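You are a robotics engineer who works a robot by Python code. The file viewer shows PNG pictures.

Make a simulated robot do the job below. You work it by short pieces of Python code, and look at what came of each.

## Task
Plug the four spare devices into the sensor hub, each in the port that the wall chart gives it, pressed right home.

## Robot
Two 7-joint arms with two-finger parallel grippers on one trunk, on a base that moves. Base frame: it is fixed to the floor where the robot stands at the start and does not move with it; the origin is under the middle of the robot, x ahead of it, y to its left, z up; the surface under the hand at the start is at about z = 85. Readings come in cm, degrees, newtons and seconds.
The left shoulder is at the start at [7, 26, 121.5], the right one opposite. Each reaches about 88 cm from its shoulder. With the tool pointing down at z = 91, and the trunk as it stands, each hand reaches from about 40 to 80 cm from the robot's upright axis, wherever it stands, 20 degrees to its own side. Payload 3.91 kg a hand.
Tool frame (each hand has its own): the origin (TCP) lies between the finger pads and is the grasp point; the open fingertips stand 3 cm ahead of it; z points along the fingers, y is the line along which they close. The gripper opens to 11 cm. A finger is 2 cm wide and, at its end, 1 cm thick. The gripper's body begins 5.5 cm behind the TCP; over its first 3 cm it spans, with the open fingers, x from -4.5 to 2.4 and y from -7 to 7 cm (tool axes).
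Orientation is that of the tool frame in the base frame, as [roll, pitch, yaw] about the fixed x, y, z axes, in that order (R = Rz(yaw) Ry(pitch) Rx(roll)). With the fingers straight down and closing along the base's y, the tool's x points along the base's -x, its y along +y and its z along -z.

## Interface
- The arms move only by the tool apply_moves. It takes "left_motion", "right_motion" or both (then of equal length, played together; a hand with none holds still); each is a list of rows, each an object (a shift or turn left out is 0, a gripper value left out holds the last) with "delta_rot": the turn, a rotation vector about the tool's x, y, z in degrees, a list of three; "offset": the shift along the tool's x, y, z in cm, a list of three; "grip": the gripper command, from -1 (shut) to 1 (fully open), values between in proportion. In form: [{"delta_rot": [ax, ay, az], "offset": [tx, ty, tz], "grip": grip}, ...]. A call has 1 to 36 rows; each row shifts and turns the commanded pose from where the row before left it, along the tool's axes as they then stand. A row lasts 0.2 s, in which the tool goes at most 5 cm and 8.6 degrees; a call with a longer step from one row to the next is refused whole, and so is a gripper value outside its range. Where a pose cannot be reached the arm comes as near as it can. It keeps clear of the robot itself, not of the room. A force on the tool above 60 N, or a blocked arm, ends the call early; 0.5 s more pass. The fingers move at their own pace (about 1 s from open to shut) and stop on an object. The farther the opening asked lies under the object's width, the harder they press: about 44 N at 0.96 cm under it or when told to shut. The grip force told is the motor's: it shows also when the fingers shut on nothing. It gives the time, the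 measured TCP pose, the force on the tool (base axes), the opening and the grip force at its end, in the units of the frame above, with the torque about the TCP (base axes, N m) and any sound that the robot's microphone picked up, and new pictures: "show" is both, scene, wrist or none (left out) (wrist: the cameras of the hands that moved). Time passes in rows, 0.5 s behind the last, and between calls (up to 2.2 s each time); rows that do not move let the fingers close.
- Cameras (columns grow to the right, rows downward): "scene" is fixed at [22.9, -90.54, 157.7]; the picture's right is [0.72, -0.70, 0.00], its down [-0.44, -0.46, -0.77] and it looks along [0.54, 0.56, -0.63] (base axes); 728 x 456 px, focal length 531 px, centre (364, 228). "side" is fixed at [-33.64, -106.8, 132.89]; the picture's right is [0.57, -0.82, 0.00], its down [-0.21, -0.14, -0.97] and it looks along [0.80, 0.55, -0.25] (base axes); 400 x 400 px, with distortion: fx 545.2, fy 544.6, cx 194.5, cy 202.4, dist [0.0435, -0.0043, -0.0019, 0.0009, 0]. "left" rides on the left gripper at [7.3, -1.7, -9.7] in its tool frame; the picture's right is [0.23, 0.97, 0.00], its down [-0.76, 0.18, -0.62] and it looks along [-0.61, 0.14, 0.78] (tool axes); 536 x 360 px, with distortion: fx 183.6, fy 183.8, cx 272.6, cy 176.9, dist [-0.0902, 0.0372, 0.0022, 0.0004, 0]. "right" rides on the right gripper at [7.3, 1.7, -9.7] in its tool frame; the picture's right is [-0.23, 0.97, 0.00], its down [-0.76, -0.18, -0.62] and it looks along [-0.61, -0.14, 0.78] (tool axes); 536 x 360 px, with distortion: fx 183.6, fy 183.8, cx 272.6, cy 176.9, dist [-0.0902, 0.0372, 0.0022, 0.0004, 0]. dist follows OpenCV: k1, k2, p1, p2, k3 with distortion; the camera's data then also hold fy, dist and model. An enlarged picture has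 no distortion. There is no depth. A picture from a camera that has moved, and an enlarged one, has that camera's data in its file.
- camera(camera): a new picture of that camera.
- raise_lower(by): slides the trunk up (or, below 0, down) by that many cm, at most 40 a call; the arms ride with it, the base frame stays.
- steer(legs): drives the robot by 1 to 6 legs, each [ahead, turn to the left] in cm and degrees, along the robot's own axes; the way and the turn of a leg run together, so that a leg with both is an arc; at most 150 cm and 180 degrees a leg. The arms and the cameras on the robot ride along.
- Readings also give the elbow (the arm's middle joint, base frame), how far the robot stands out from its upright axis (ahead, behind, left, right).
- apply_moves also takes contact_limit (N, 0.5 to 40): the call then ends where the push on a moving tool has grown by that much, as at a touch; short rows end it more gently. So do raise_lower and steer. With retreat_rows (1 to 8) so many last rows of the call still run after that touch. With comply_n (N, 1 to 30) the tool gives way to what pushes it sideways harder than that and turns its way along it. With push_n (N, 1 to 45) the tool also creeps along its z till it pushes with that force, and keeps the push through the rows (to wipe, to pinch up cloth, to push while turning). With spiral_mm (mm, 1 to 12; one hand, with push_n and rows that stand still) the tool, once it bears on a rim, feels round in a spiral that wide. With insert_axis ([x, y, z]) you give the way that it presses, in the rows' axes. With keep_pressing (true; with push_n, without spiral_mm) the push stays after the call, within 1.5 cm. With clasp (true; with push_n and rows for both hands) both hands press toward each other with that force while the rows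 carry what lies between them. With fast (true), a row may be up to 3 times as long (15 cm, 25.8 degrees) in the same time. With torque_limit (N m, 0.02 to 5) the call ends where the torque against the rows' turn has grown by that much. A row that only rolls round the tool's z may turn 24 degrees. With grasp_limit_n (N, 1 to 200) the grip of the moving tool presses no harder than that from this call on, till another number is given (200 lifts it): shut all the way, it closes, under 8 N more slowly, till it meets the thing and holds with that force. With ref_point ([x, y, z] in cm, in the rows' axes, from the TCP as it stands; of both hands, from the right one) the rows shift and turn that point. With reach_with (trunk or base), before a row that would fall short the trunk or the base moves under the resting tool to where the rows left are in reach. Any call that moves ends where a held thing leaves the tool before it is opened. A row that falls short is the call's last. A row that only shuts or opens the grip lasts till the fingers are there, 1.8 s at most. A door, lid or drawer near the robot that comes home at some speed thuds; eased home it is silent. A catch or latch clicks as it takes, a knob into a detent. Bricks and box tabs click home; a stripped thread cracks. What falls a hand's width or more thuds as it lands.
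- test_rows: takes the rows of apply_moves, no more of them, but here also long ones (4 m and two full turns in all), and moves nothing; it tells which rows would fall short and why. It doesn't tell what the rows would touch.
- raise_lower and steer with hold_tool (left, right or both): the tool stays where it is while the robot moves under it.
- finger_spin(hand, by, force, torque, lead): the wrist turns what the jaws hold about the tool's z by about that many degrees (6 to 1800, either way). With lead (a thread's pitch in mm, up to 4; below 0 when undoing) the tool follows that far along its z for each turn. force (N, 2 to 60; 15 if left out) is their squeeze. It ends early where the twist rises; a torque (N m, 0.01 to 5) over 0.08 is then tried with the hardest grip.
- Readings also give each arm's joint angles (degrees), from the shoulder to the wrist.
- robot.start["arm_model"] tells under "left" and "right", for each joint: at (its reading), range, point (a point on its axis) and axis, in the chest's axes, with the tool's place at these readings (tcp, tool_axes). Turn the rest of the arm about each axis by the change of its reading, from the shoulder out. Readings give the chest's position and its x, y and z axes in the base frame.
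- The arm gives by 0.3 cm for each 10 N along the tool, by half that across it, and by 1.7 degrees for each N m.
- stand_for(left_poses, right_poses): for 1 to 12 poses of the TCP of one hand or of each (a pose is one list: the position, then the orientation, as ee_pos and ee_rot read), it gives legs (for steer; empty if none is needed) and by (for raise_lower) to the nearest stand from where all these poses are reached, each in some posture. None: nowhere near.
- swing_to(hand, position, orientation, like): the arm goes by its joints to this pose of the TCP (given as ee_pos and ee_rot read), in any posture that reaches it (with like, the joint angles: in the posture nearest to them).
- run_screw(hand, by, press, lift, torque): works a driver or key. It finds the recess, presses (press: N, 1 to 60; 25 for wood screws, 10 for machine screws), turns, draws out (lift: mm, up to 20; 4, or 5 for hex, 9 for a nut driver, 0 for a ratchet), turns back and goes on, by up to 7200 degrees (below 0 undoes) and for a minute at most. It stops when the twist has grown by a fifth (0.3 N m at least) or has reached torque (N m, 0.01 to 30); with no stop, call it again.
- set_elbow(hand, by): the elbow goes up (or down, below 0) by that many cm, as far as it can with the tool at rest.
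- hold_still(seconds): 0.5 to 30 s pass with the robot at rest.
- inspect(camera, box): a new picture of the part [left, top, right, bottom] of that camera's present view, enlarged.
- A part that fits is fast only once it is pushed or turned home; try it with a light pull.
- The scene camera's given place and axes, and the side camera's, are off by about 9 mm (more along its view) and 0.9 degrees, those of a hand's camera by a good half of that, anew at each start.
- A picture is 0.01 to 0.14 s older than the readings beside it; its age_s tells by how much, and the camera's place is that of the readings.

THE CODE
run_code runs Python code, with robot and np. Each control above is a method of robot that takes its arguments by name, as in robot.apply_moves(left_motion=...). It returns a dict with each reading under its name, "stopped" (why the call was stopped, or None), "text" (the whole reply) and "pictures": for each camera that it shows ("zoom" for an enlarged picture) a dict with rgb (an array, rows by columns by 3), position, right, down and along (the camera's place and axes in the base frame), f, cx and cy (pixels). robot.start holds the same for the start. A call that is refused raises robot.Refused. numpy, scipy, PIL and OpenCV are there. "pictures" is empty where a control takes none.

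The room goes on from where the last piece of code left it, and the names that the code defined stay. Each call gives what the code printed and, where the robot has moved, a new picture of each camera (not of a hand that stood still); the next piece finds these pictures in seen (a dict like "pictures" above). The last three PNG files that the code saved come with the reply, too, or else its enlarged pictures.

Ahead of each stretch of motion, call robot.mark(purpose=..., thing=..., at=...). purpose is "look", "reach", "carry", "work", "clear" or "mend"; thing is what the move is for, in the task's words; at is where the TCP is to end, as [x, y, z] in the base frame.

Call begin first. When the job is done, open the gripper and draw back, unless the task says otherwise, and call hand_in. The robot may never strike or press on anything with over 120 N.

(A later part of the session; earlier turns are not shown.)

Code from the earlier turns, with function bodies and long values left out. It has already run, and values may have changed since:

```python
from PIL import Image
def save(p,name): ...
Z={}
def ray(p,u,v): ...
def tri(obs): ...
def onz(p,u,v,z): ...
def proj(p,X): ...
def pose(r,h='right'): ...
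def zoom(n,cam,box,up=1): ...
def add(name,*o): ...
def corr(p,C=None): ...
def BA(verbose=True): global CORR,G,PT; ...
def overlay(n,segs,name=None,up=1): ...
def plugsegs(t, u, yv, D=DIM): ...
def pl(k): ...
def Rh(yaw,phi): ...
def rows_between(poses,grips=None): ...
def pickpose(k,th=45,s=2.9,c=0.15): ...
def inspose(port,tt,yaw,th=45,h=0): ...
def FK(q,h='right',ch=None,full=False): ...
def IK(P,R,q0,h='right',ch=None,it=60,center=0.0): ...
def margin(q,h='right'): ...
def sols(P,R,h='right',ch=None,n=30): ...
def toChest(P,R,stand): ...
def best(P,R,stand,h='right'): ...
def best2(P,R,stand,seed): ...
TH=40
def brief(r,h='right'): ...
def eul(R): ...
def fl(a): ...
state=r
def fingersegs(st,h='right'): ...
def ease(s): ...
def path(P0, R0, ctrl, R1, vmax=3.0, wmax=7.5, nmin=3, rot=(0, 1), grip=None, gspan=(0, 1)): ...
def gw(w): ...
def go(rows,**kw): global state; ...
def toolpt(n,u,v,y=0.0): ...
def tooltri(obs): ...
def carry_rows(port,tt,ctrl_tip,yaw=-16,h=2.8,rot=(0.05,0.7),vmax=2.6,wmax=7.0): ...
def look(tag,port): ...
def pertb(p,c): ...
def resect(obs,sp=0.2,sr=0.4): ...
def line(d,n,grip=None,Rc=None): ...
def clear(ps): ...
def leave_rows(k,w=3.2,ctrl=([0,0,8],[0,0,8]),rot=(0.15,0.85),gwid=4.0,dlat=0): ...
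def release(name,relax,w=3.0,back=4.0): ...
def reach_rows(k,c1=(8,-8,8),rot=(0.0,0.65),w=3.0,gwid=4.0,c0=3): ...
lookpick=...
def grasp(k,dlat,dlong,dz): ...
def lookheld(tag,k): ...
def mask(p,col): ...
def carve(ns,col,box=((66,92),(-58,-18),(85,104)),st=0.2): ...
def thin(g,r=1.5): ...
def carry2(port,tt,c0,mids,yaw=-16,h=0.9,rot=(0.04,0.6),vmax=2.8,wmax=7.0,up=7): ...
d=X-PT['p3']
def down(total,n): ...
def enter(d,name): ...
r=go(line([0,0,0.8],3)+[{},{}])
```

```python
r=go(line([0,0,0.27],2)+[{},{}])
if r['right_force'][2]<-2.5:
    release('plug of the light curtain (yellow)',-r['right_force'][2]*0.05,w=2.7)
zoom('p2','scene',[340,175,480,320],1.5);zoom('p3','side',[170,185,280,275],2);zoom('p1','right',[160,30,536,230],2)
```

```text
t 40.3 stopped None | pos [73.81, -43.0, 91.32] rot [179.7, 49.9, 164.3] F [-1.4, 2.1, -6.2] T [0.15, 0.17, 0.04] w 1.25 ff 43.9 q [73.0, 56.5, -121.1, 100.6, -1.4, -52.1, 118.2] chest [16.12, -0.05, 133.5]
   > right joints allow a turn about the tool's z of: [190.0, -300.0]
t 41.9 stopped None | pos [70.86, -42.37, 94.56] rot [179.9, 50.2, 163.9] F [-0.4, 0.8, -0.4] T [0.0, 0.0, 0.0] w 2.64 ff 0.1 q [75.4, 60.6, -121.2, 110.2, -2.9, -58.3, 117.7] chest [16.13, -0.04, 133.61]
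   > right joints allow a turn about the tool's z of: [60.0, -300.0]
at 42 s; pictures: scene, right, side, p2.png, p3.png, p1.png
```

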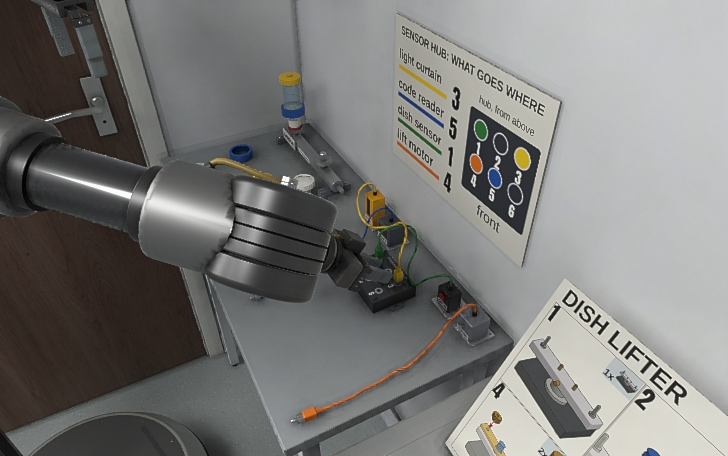

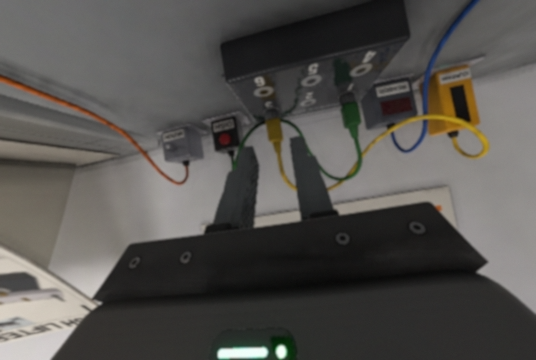

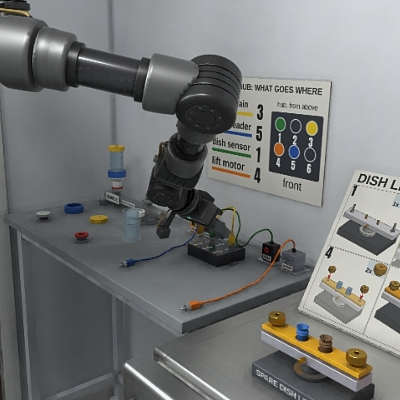

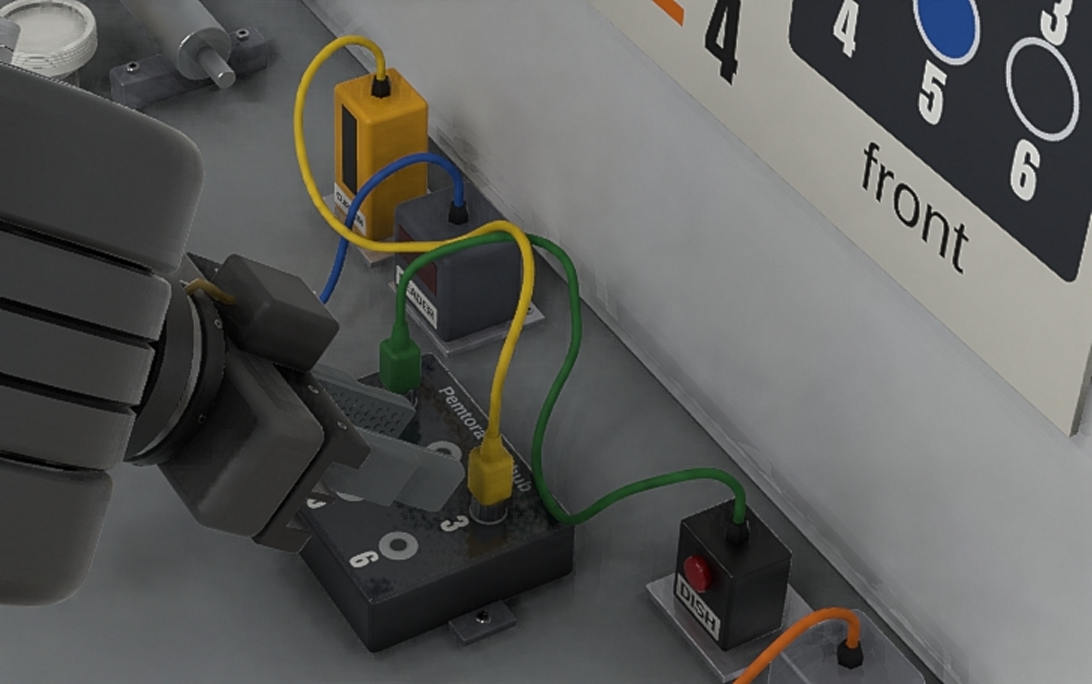

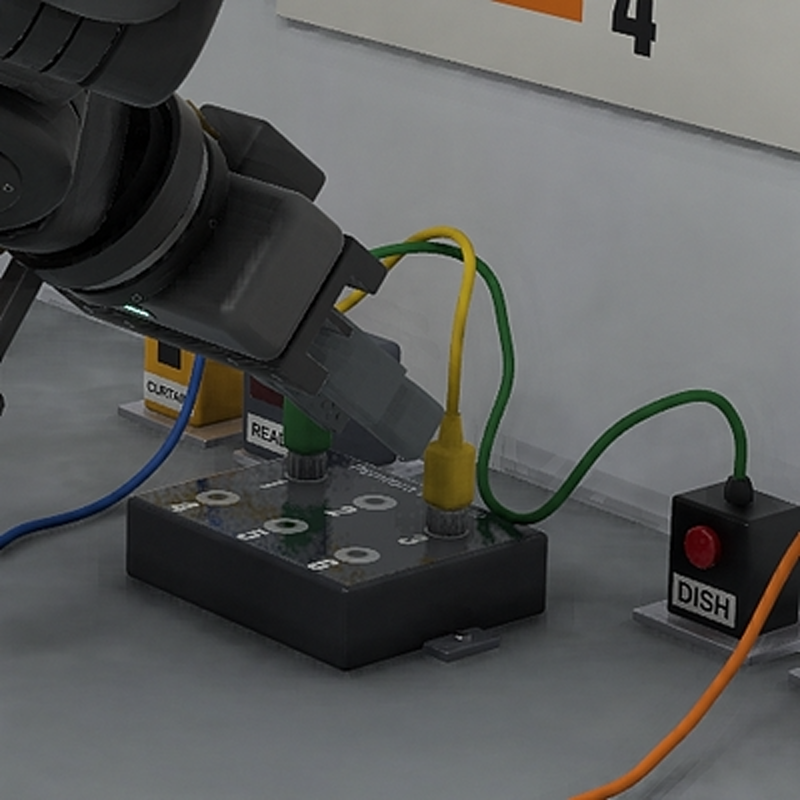

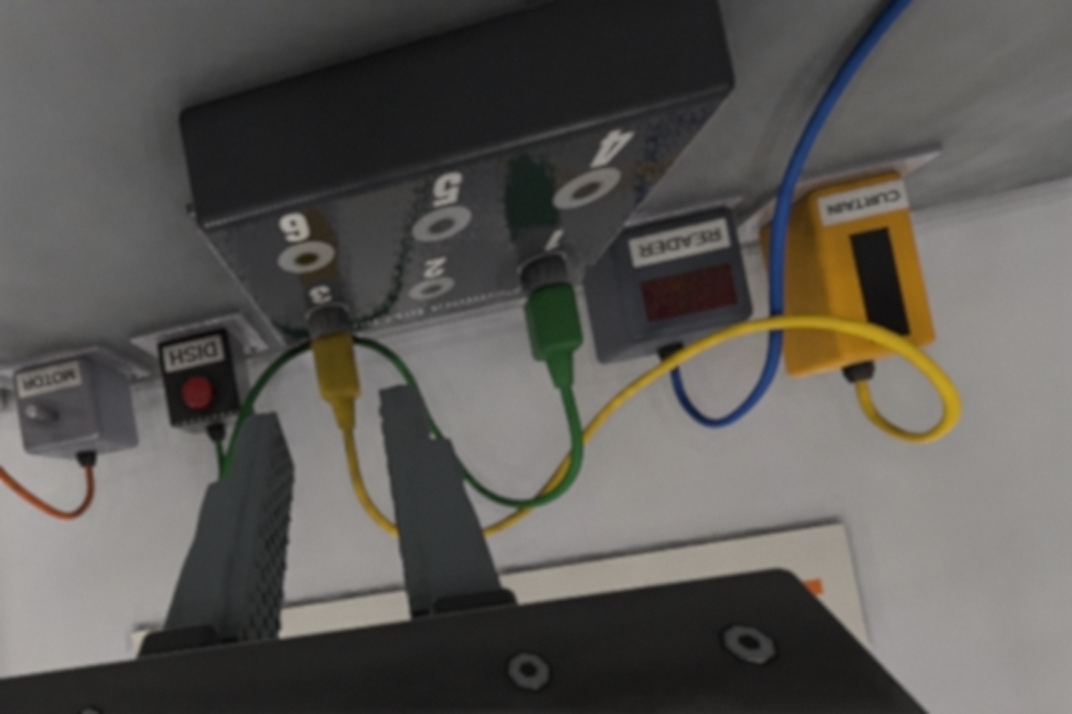

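```python
def pickpose2(k,s=2.9,c=0.2,dlat=0.15):
    P,R,t_,a_=pickpose(k,TH,s=s,c=c);return P+R[:,1]*dlat,R
def reach_rows(k,c1=(8,-8,8),rot=(0.0,0.65),w=2.7,gwid=4.0,c0=3,up=3):
    Pc,Rc=pose(state)
    P,R=pickpose2(k);Pg=P+[0,0,0.65]
    rows,ps=path(Pc,Rc,[Pc-Rc[:,2]*c0+[0,0,up],Pg+c1,Pg+[0,0,6],Pg],R,vmax=3.0,wmax=7.5,rot=rot,grip=(gw(w),gw(gwid)),gspan=(0.3,0.6))
    return rows,ps,P
for c1,rot in [((4,-6,8),(0.05,0.75)),((8,-8,8),(0.0,0.65)),((10,-8,10),(0,0.55)),((4,-12,8),(0,0.6)),((10,-12,8),(0,0.5))]:
    rows,ps,P=reach_rows('b',c1,rot);t=robot.test_rows(right_motion=rows)['text'];print(len(rows),clear(ps),t[:150])
    if t.startswith('every'): break
for p,R_ in ps: print((p+3*R_[:,2]).round(1),(p+R_@[-4.5,0,-8.5]).round(1))
if t.startswith('every') and clear(ps)[0]>3:
    robot.mark(purpose='reach',thing='plug of the code reader (blue)',at=fl(P))
    go(rows)
    lookpick('q','b')
```

```text
18 (np.float64(6.8), np.float64(5.1)) every row is in reach
[ 73.1 -43.   92.6] [ 67.3 -41.4 103.5]
[ 72.7 -42.8  93.3] [ 67.  -41.2 104.1]
[ 72.  -42.3  94. ] [ 66.9 -40.9 105.1]
[ 70.9 -41.4  94.4] [ 67.1 -40.3 106.1]
[ 69.9 -40.4  94.5] [ 67.5 -39.7 106.6]
[ 68.9 -39.4  94.4] [ 67.9 -39.1 106.8]
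[ 67.9 -38.3  94.3] [ 68.3 -38.4 106.7]
[ 66.9 -37.3  94.2] [ 68.7 -37.8 106.4]
[ 65.9 -36.2  94. ] [ 69.1 -37.1 105.8]
[ 64.9 -35.1  93.8] [ 69.5 -36.4 105.1]
[ 63.9 -34.   93.5] [ 69.8 -35.6 104.2]
[ 62.9 -32.9  93.2] [ 70.  -34.8 103.2]
[ 61.9 -31.8  92.9] [ 70.  -34.  101.9]
[ 60.9 -30.6  92.5] [ 70.  -33.1 100.5]
[ 59.9 -29.4  92. ] [ 69.8 -32.1  98.8]
[ 58.8 -28.   91. ] [ 69.3 -30.8  96.9]
[ 57.9 -26.6  88.7] [ 68.4 -29.5  94.6]
[ 57.7 -26.3  87.1] [ 68.2 -29.1  93. ]
[ 57.7 -26.3  86.5] [ 68.2 -29.1  92.5]
t 45.9 stopped None | pos [59.39, -26.57, 88.68] rot [-180.0, -39.8, 164.7] F [0.7, 0.1, -0.6] T [0.0, 0.05, 0.01] w 3.96 ff 0.0 q [78.9, 23.7, -122.9, 69.0, -72.0, 38.0, 147.0] chest [16.12, -0.07, 133.52]
   > right joints allow a turn about the tool's z of: [30.0, -330.0]
at 46 s; pictures: scene, right, side, q1_ov.png, q2_ov.png, q3_ov.png
```

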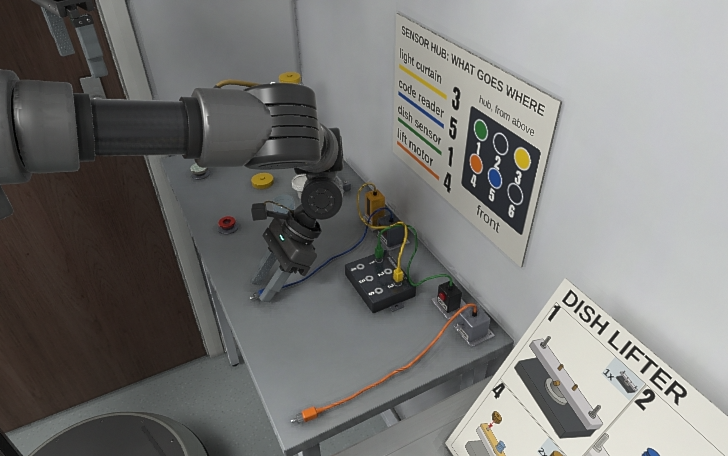

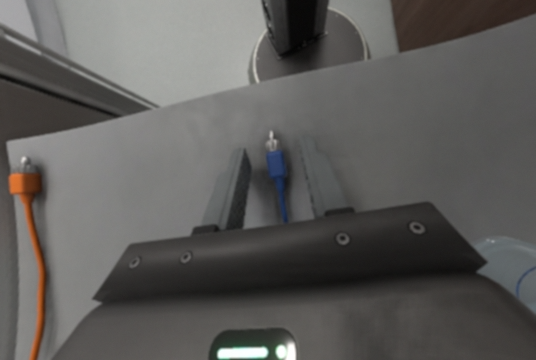

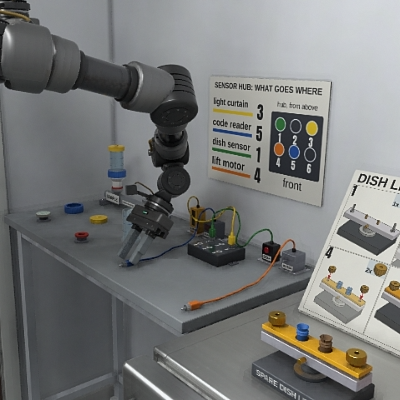

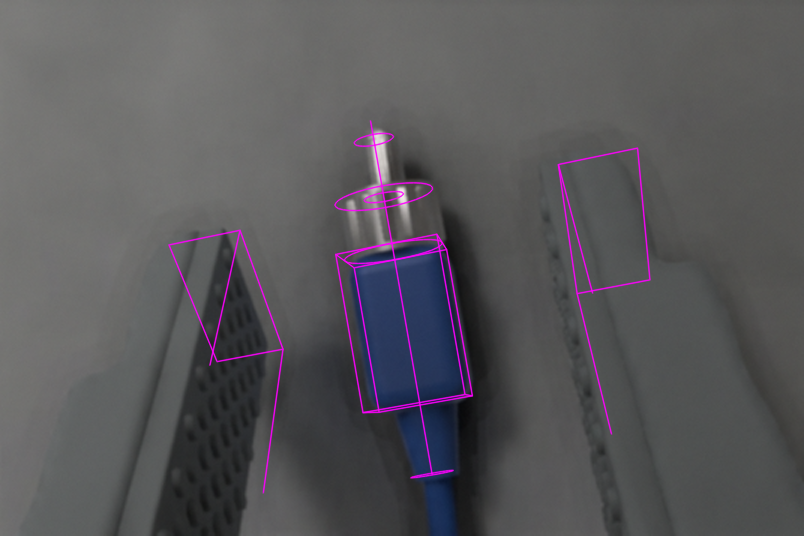

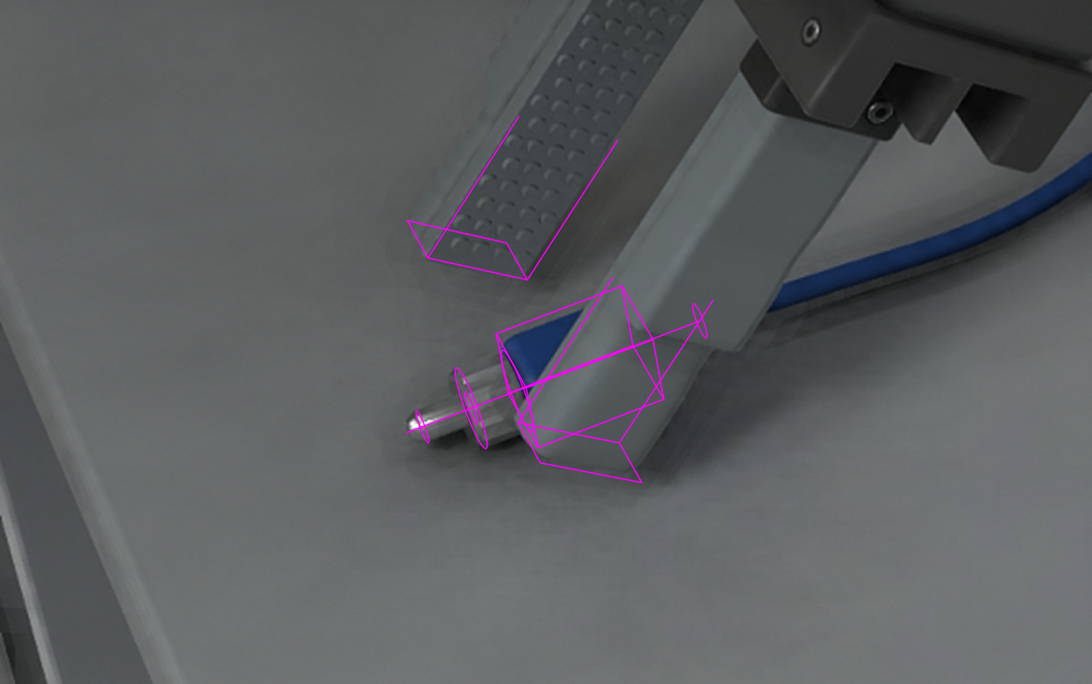

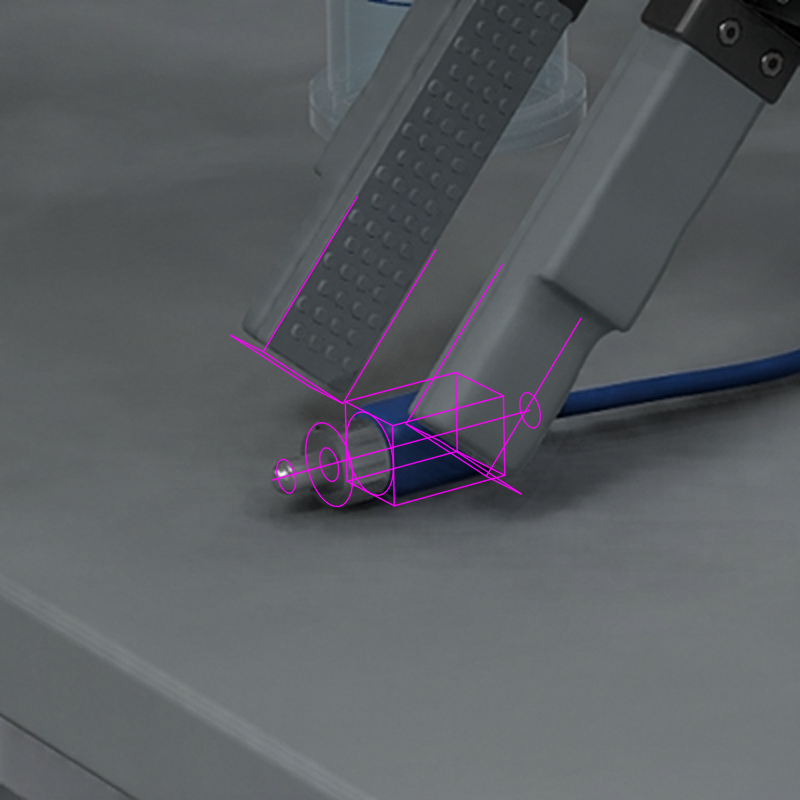

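```python
grasp('b',0.0,0.48,-0.56)
lookheld('u','b')
```

```text
t 47.7 stopped None | pos [59.8, -26.76, 88.3] rot [-179.9, -39.9, 164.8] F [0.0, -0.6, 0.5] T [-0.04, -0.01, 0.01] w 1.27 ff 44.0 q [78.4, 22.5, -124.0, 66.0, -72.0, 39.3, 145.3] chest [16.12, -0.07, 133.52]
   > right joints allow a turn about the tool's z of: [30.0, -330.0]
at 48 s; pictures: scene, right, side, u1.png, u2.png, u3.png
```

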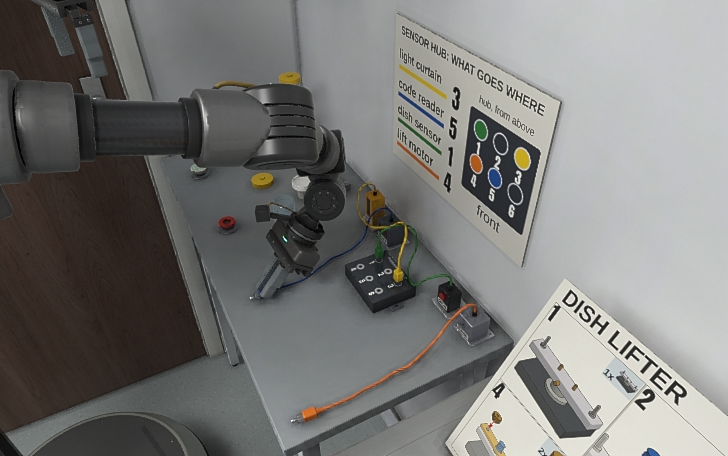

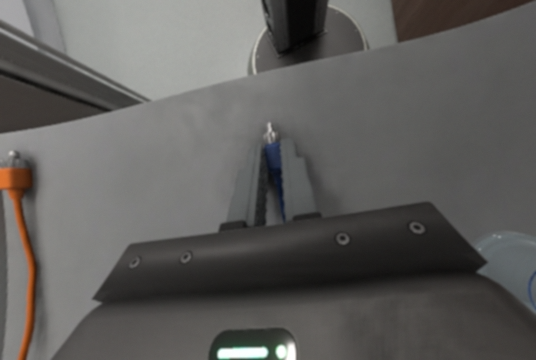

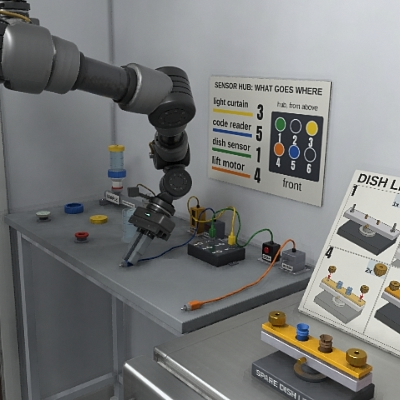

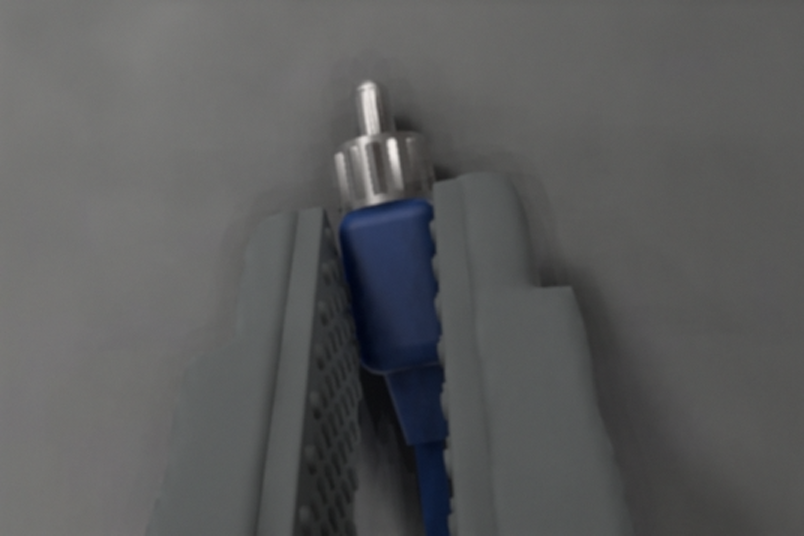

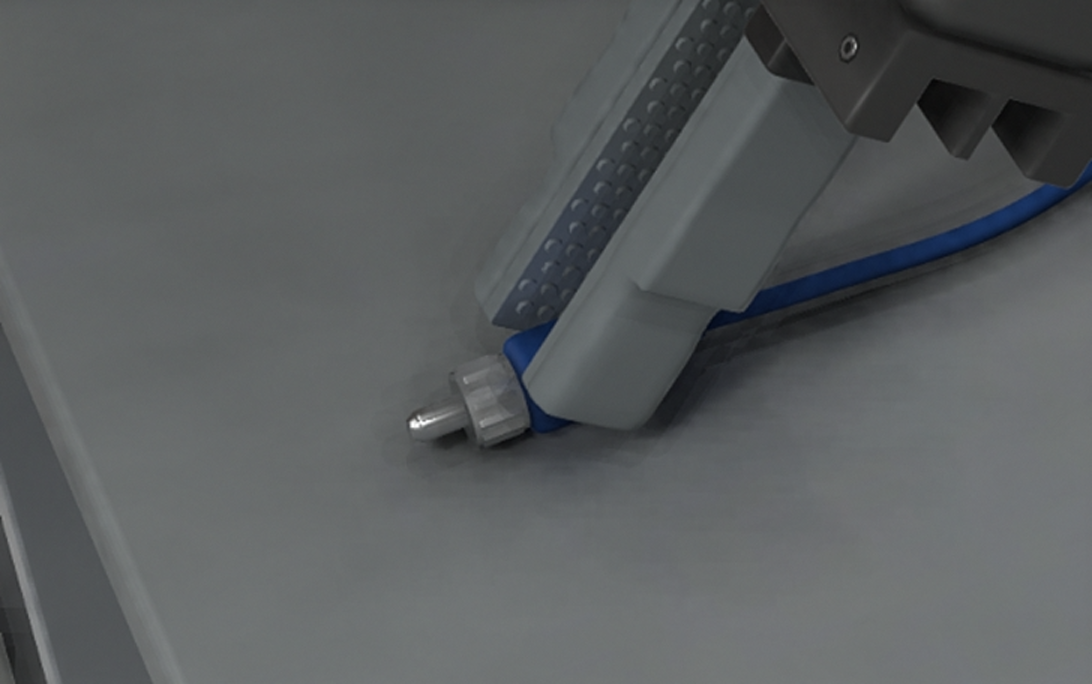

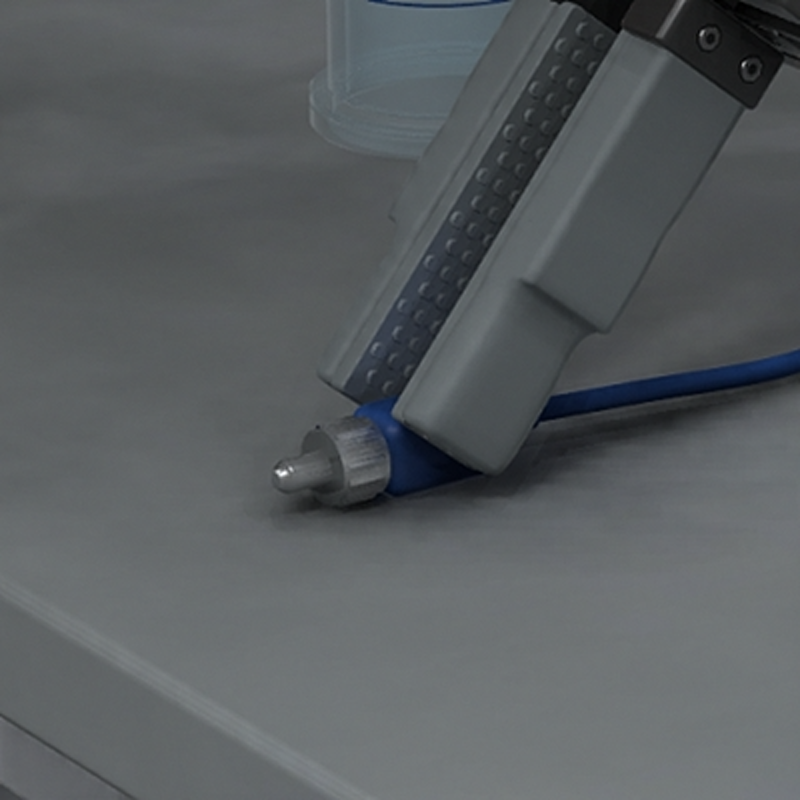

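```python
tt=np.array([1.49,0,4.67])
for rot in [(0.05,0.65),(0.1,0.7),(0.15,0.75),(0.2,0.8)]:
    rows,ps=carry2(5,tt,[0,0,13],[(77,-31,104),(82,-41,106)],rot=rot,up=8,h=1.0)
    t=robot.test_rows(right_motion=rows)['text'];print(rot,len(rows),clear(ps),t[:160])
    if t.startswith('every'): break
for p,R_ in ps: print((p+R_@tt).round(1))
if t.startswith('every'):
    robot.mark(purpose='carry',thing='plug of the code reader (blue), to port 5',at=fl(ps[-1][0]))
    go(rows)
    look('v',5)
```

```text
(0.05, 0.65) 24 (np.float64(6.7), np.float64(4.6)) every row is in reach
[ 55.8 -25.7  85.7]
[ 55.8 -25.7  86.4]
[ 56.  -25.7  88.1]
[ 56.8 -26.   90.3]
[ 57.8 -26.3  92.1]
[ 59.  -26.7  93.5]
[ 60.4 -27.2  94.7]
[ 61.8 -27.8  95.8]
[ 63.3 -28.5  96.7]
[ 64.8 -29.2  97.5]
[ 66.3 -29.9  98.2]
[ 67.7 -30.7  98.8]
[ 69.2 -31.5  99.4]
[ 70.6 -32.4  99.9]
[ 72.  -33.3 100.3]
[ 73.2 -34.2 100.7]
[ 74.4 -35.2 100.9]
[ 75.4 -36.2 100.9]
[ 76.1 -37.3 100.6]
[ 75.9 -38.6  98.7]
[ 74.9 -39.1  96.2]
[ 74.  -39.3  93.6]
[ 73.4 -39.2  91.1]
[ 73.2 -39.2  89.6]
[ 73.2 -39.2  89.1]
t 52.9 stopped None | pos [70.9, -38.38, 93.14] rot [-180.0, 50.1, 164.1] F [-0.4, 1.0, -0.3] T [0.0, -0.03, -0.02] w 1.27 ff 44.1 q [74.4, 54.8, -122.1, 110.3, -4.8, -63.3, 122.5] chest [16.09, -0.14, 133.51]
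   > right joints allow a turn about the tool's z of: [190.0, -310.0]
v1 tip [413. 248.] [(1, [717.0, 200.0]), (2, [429.0, 262.0]), (3, [154.0, 321.0]), (4, [743.0, 69.0]), (5, [376.0, 152.0]), (6, [32.0, 230.0])]
v2 tip [555. 358.] [(1, [642.0, 223.0]), (2, [732.0, 334.0]), (3, [826.0, 451.0]), (4, [462.0, 289.0]), (5, [549.0, 404.0]), (6, [641.0, 524.0])]
v3 tip [408. 415.] [(1, [437.0, 380.0]), (2, [552.0, 425.0]), (3, [671.0, 472.0]), (4, [290.0, 417.0]), (5, [404.0, 464.0]), (6, [523.0, 513.0])]
at 53 s; pictures: scene, right, side, v1.png, v2.png, v3.png
```

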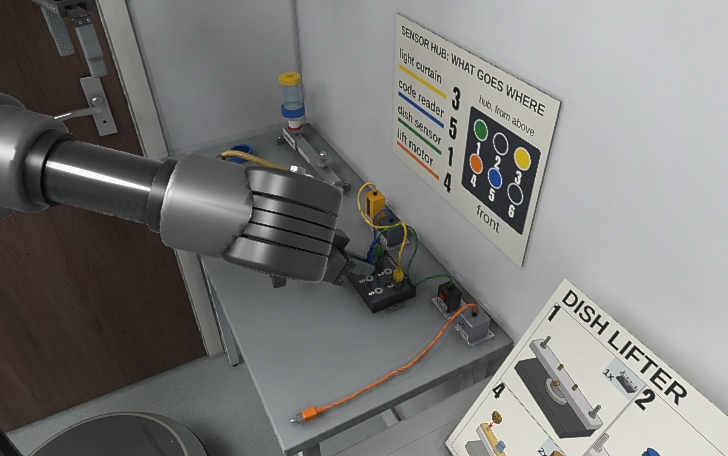

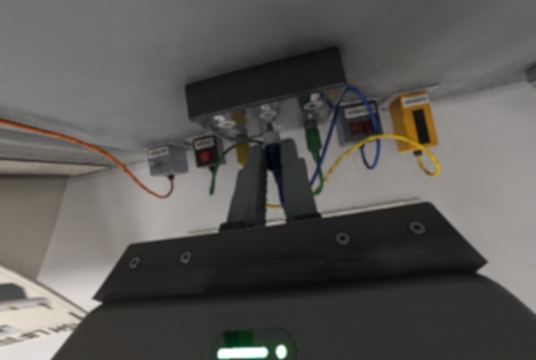

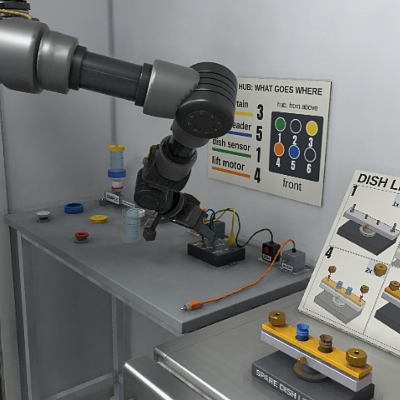

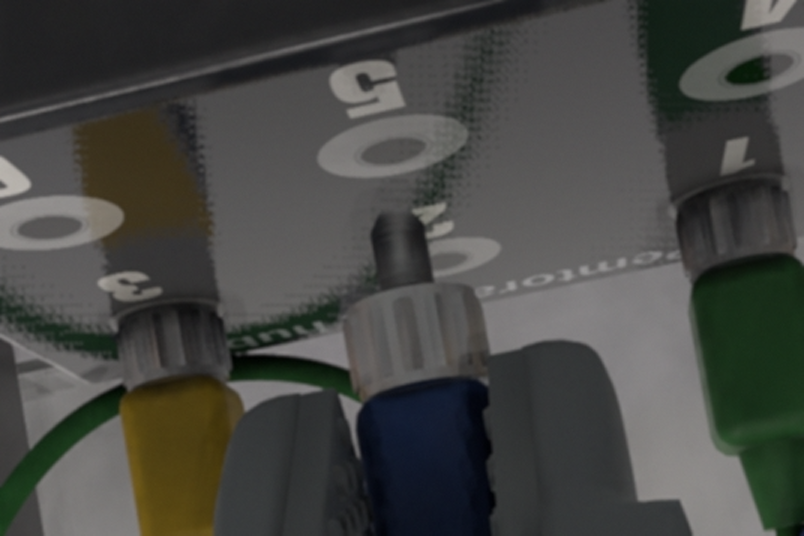

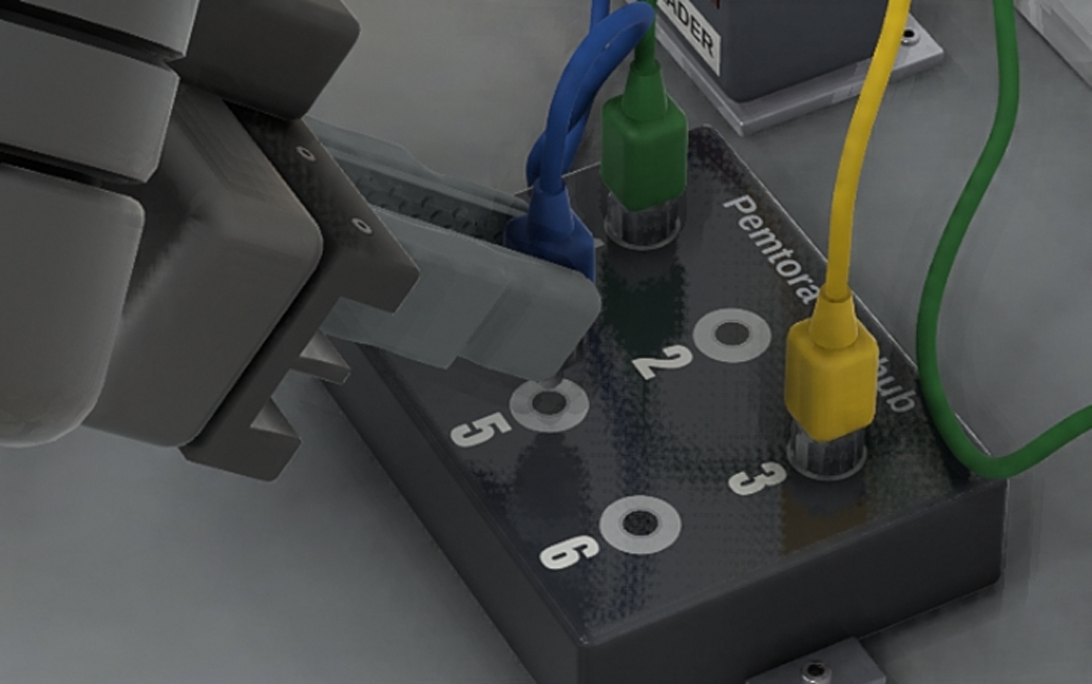

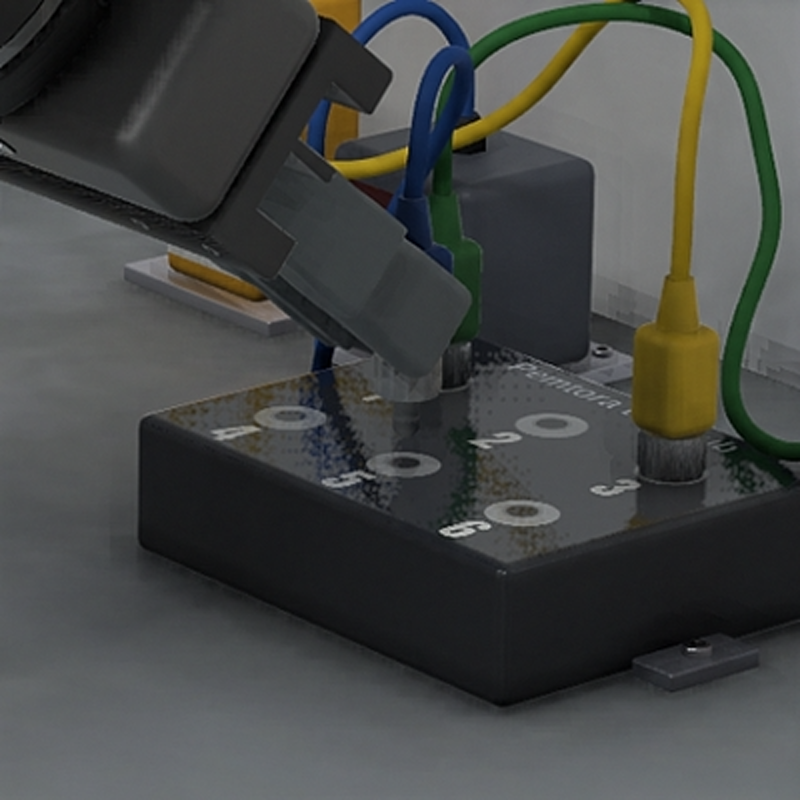

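```python
p=zoom('v4','side',[200,238,226,260],2)
im=np.clip((p['rgb'].astype(float)-20)*2.6,0,255).astype(np.uint8);Image.fromarray(im).save('v4.png')
print(proj(corr(p),PT['p5']))
c=resect([('p5','v1',393,147),('p4','v1',763,65),('p6','v1',50,223)])
X,e=tri([(pertb(corr(Z['v1']),c),398,235),(corr(Z['v3']),406,420)]);d=X-PT['p5'];print(d,e,proj(corr(p),X))
X2,e=tri([(corr(Z['v3']),412,200),(corr(Z['v2']),551,190)]);print(X2-X,e)
```

```text
[287.94 345.76]
resect [-0.12  0.03  0.01 -0.06 -0.14 -0.25] rms 0.36683480318020173
[-0.09 -0.07  0.93] [0.04, 0.04] [292.15 239.12]
[ 0.06 -0.04  4.65] [0.03, 0.03]
at 53 s; pictures: v4.png
```

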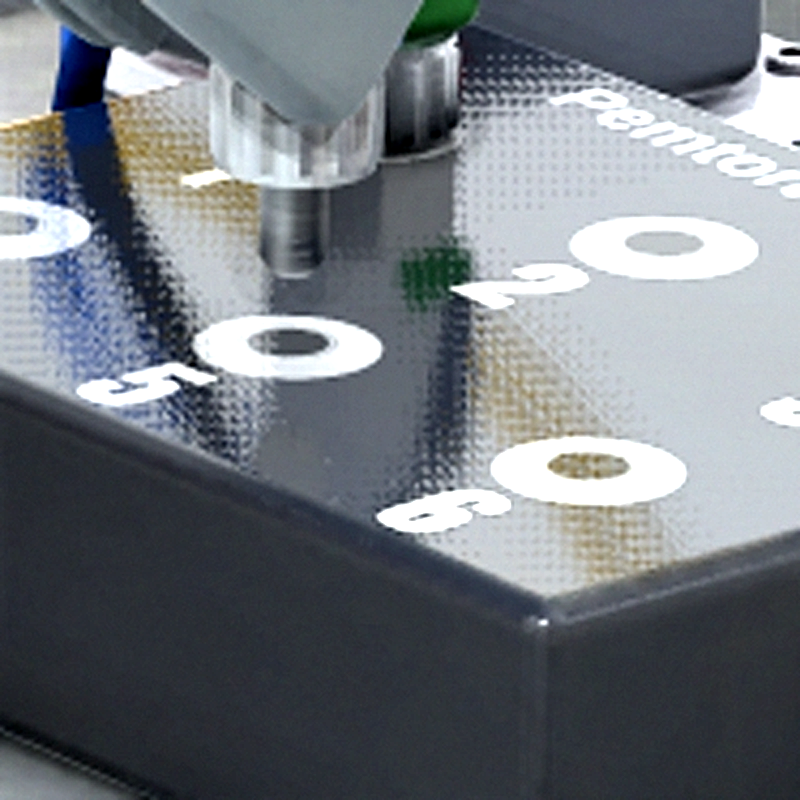

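```python
d=np.array([-0.08,-0.07,0.9])
r=enter(d,'plug of the code reader (blue), pressed home in port 5')
if r['stopped'] is None and r['right_force'][2]<5:
    r=go(down(1.2,6),contact_limit=20)
look('w',5)
```

```text
t 54.8 stopped stopped in row 6 (right hand): the force on the tool changed by as much as was asked; the commanded pose now lies on the row's line, as far along as the tool got | pos [70.91, -38.5, 92.53] rot [-180.0, 50.1, 164.1] F [-2.4, 1.7, 3.2] T [0.12, 0.07, 0.07] w 1.27 ff 43.9 q [73.8, 54.3, -122.5, 109.4, -3.1, -63.0, 121.6] chest [16.09, -0.13, 133.5]
   > right joints allow a turn about the tool's z of: [190.0, -310.0]
   > stopped in row 6 (right hand): the force on the tool changed by as much as was asked; the commanded pose now lies on the row's line, as far along as the tool got
w1 tip [400. 220.] [(1, [721.0, 218.0]), (2, [433.0, 279.0]), (3, [156.0, 337.0]), (4, [752.0, 100.0]), (5, [384.0, 181.0]), (6, [38.0, 257.0])]
w2 tip [560. 365.] [(1, [642.0, 203.0]), (2, [732.0, 314.0]), (3, [826.0, 432.0]), (4, [462.0, 270.0]), (5, [549.0, 384.0]), (6, [641.0, 504.0])]
w3 tip [413. 433.] [(1, [437.0, 368.0]), (2, [552.0, 413.0]), (3, [671.0, 460.0]), (4, [290.0, 405.0]), (5, [404.0, 452.0]), (6, [523.0, 501.0])]
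at 55 s; pictures: scene, right, side, w1.png, w2.png, w3.png
```

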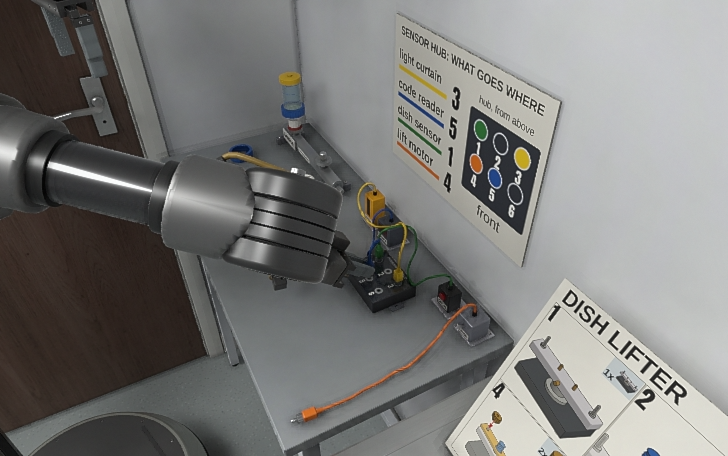

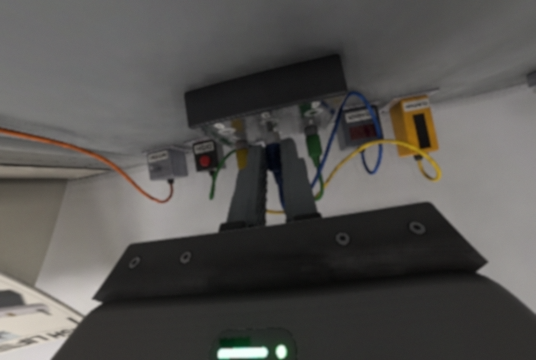

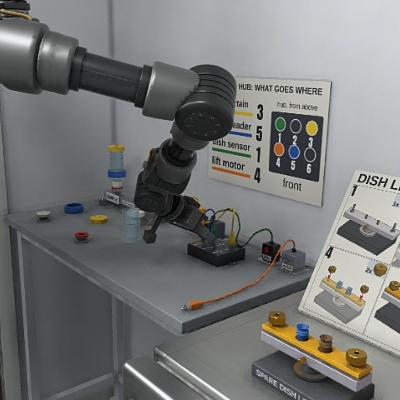

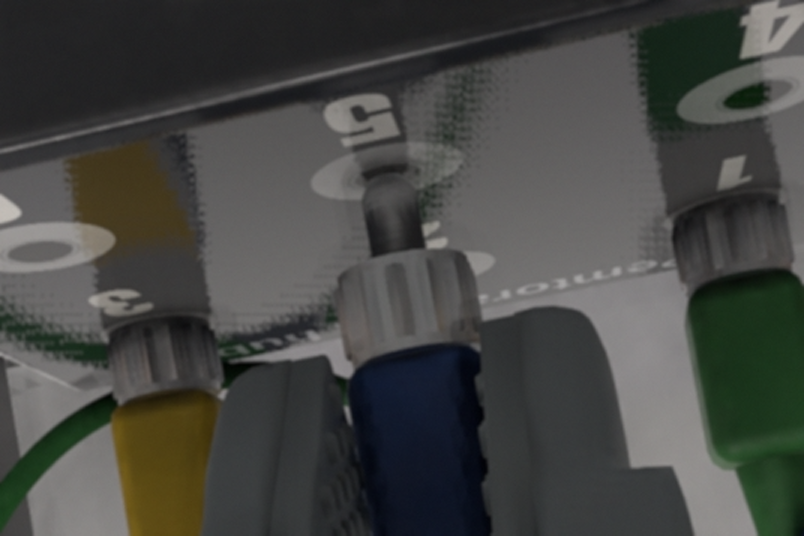

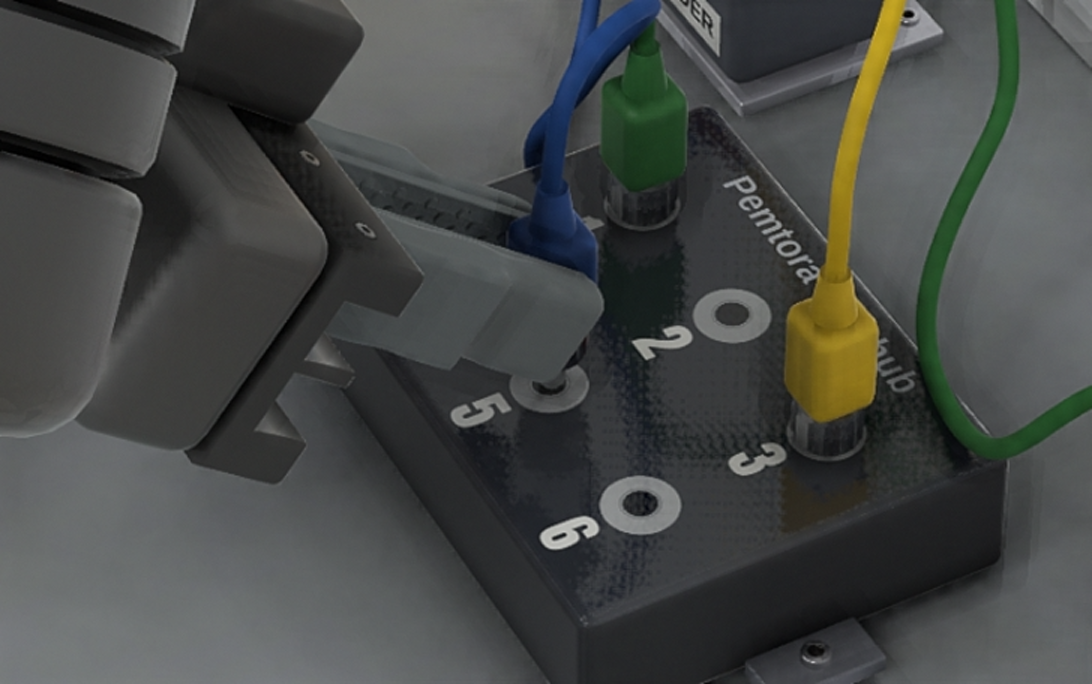

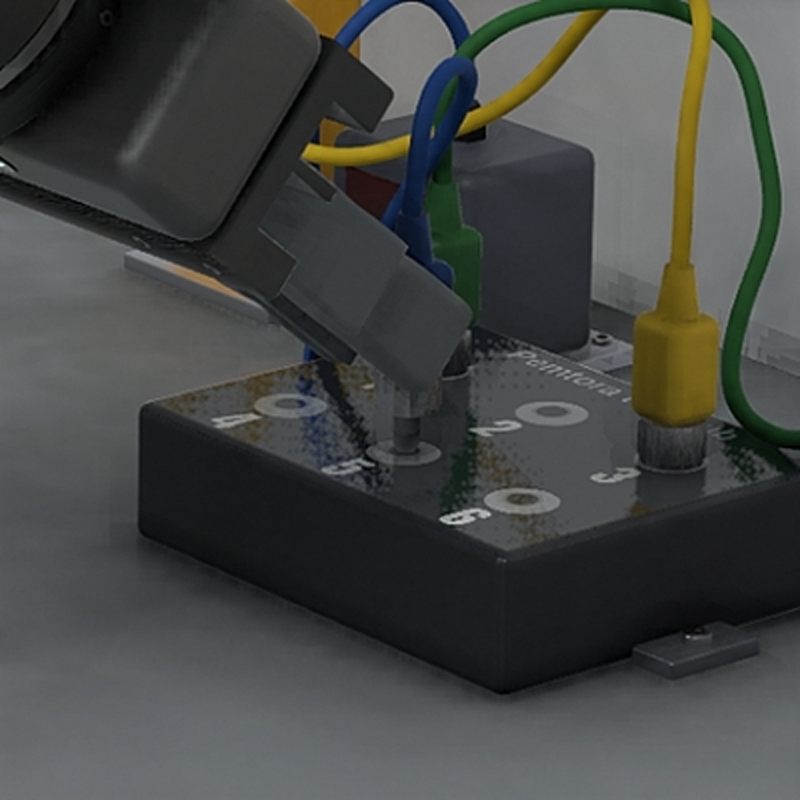

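```python
r=go(line([-0.10,0.07,-0.03],2)+down(0.36,3),contact_limit=7)
look('w',5)
```

```text
t 56.3 stopped None | pos [70.93, -38.34, 92.22] rot [179.9, 50.3, 163.9] F [-1.4, 0.0, 3.6] T [-0.01, -0.05, -0.01] w 1.27 ff 43.9 q [73.5, 54.0, -123.1, 109.0, -1.5, -63.0, 120.8] chest [16.05, -0.09, 133.5]
   > right joints allow a turn about the tool's z of: [190.0, -310.0]
w1 tip [403. 205.] [(1, [714.0, 232.0]), (2, [428.0, 291.0]), (3, [153.0, 348.0]), (4, [741.0, 120.0]), (5, [377.0, 199.0]), (6, [36.0, 274.0])]
w2 tip [556. 371.] [(1, [642.0, 203.0]), (2, [732.0, 314.0]), (3, [826.0, 432.0]), (4, [462.0, 270.0]), (5, [549.0, 384.0]), (6, [641.0, 504.0])]
w3 tip [407. 445.] [(1, [437.0, 368.0]), (2, [552.0, 413.0]), (3, [671.0, 460.0]), (4, [290.0, 405.0]), (5, [404.0, 452.0]), (6, [523.0, 501.0])]
at 56 s; pictures: scene, side, w1.png, w2.png, w3.png
```

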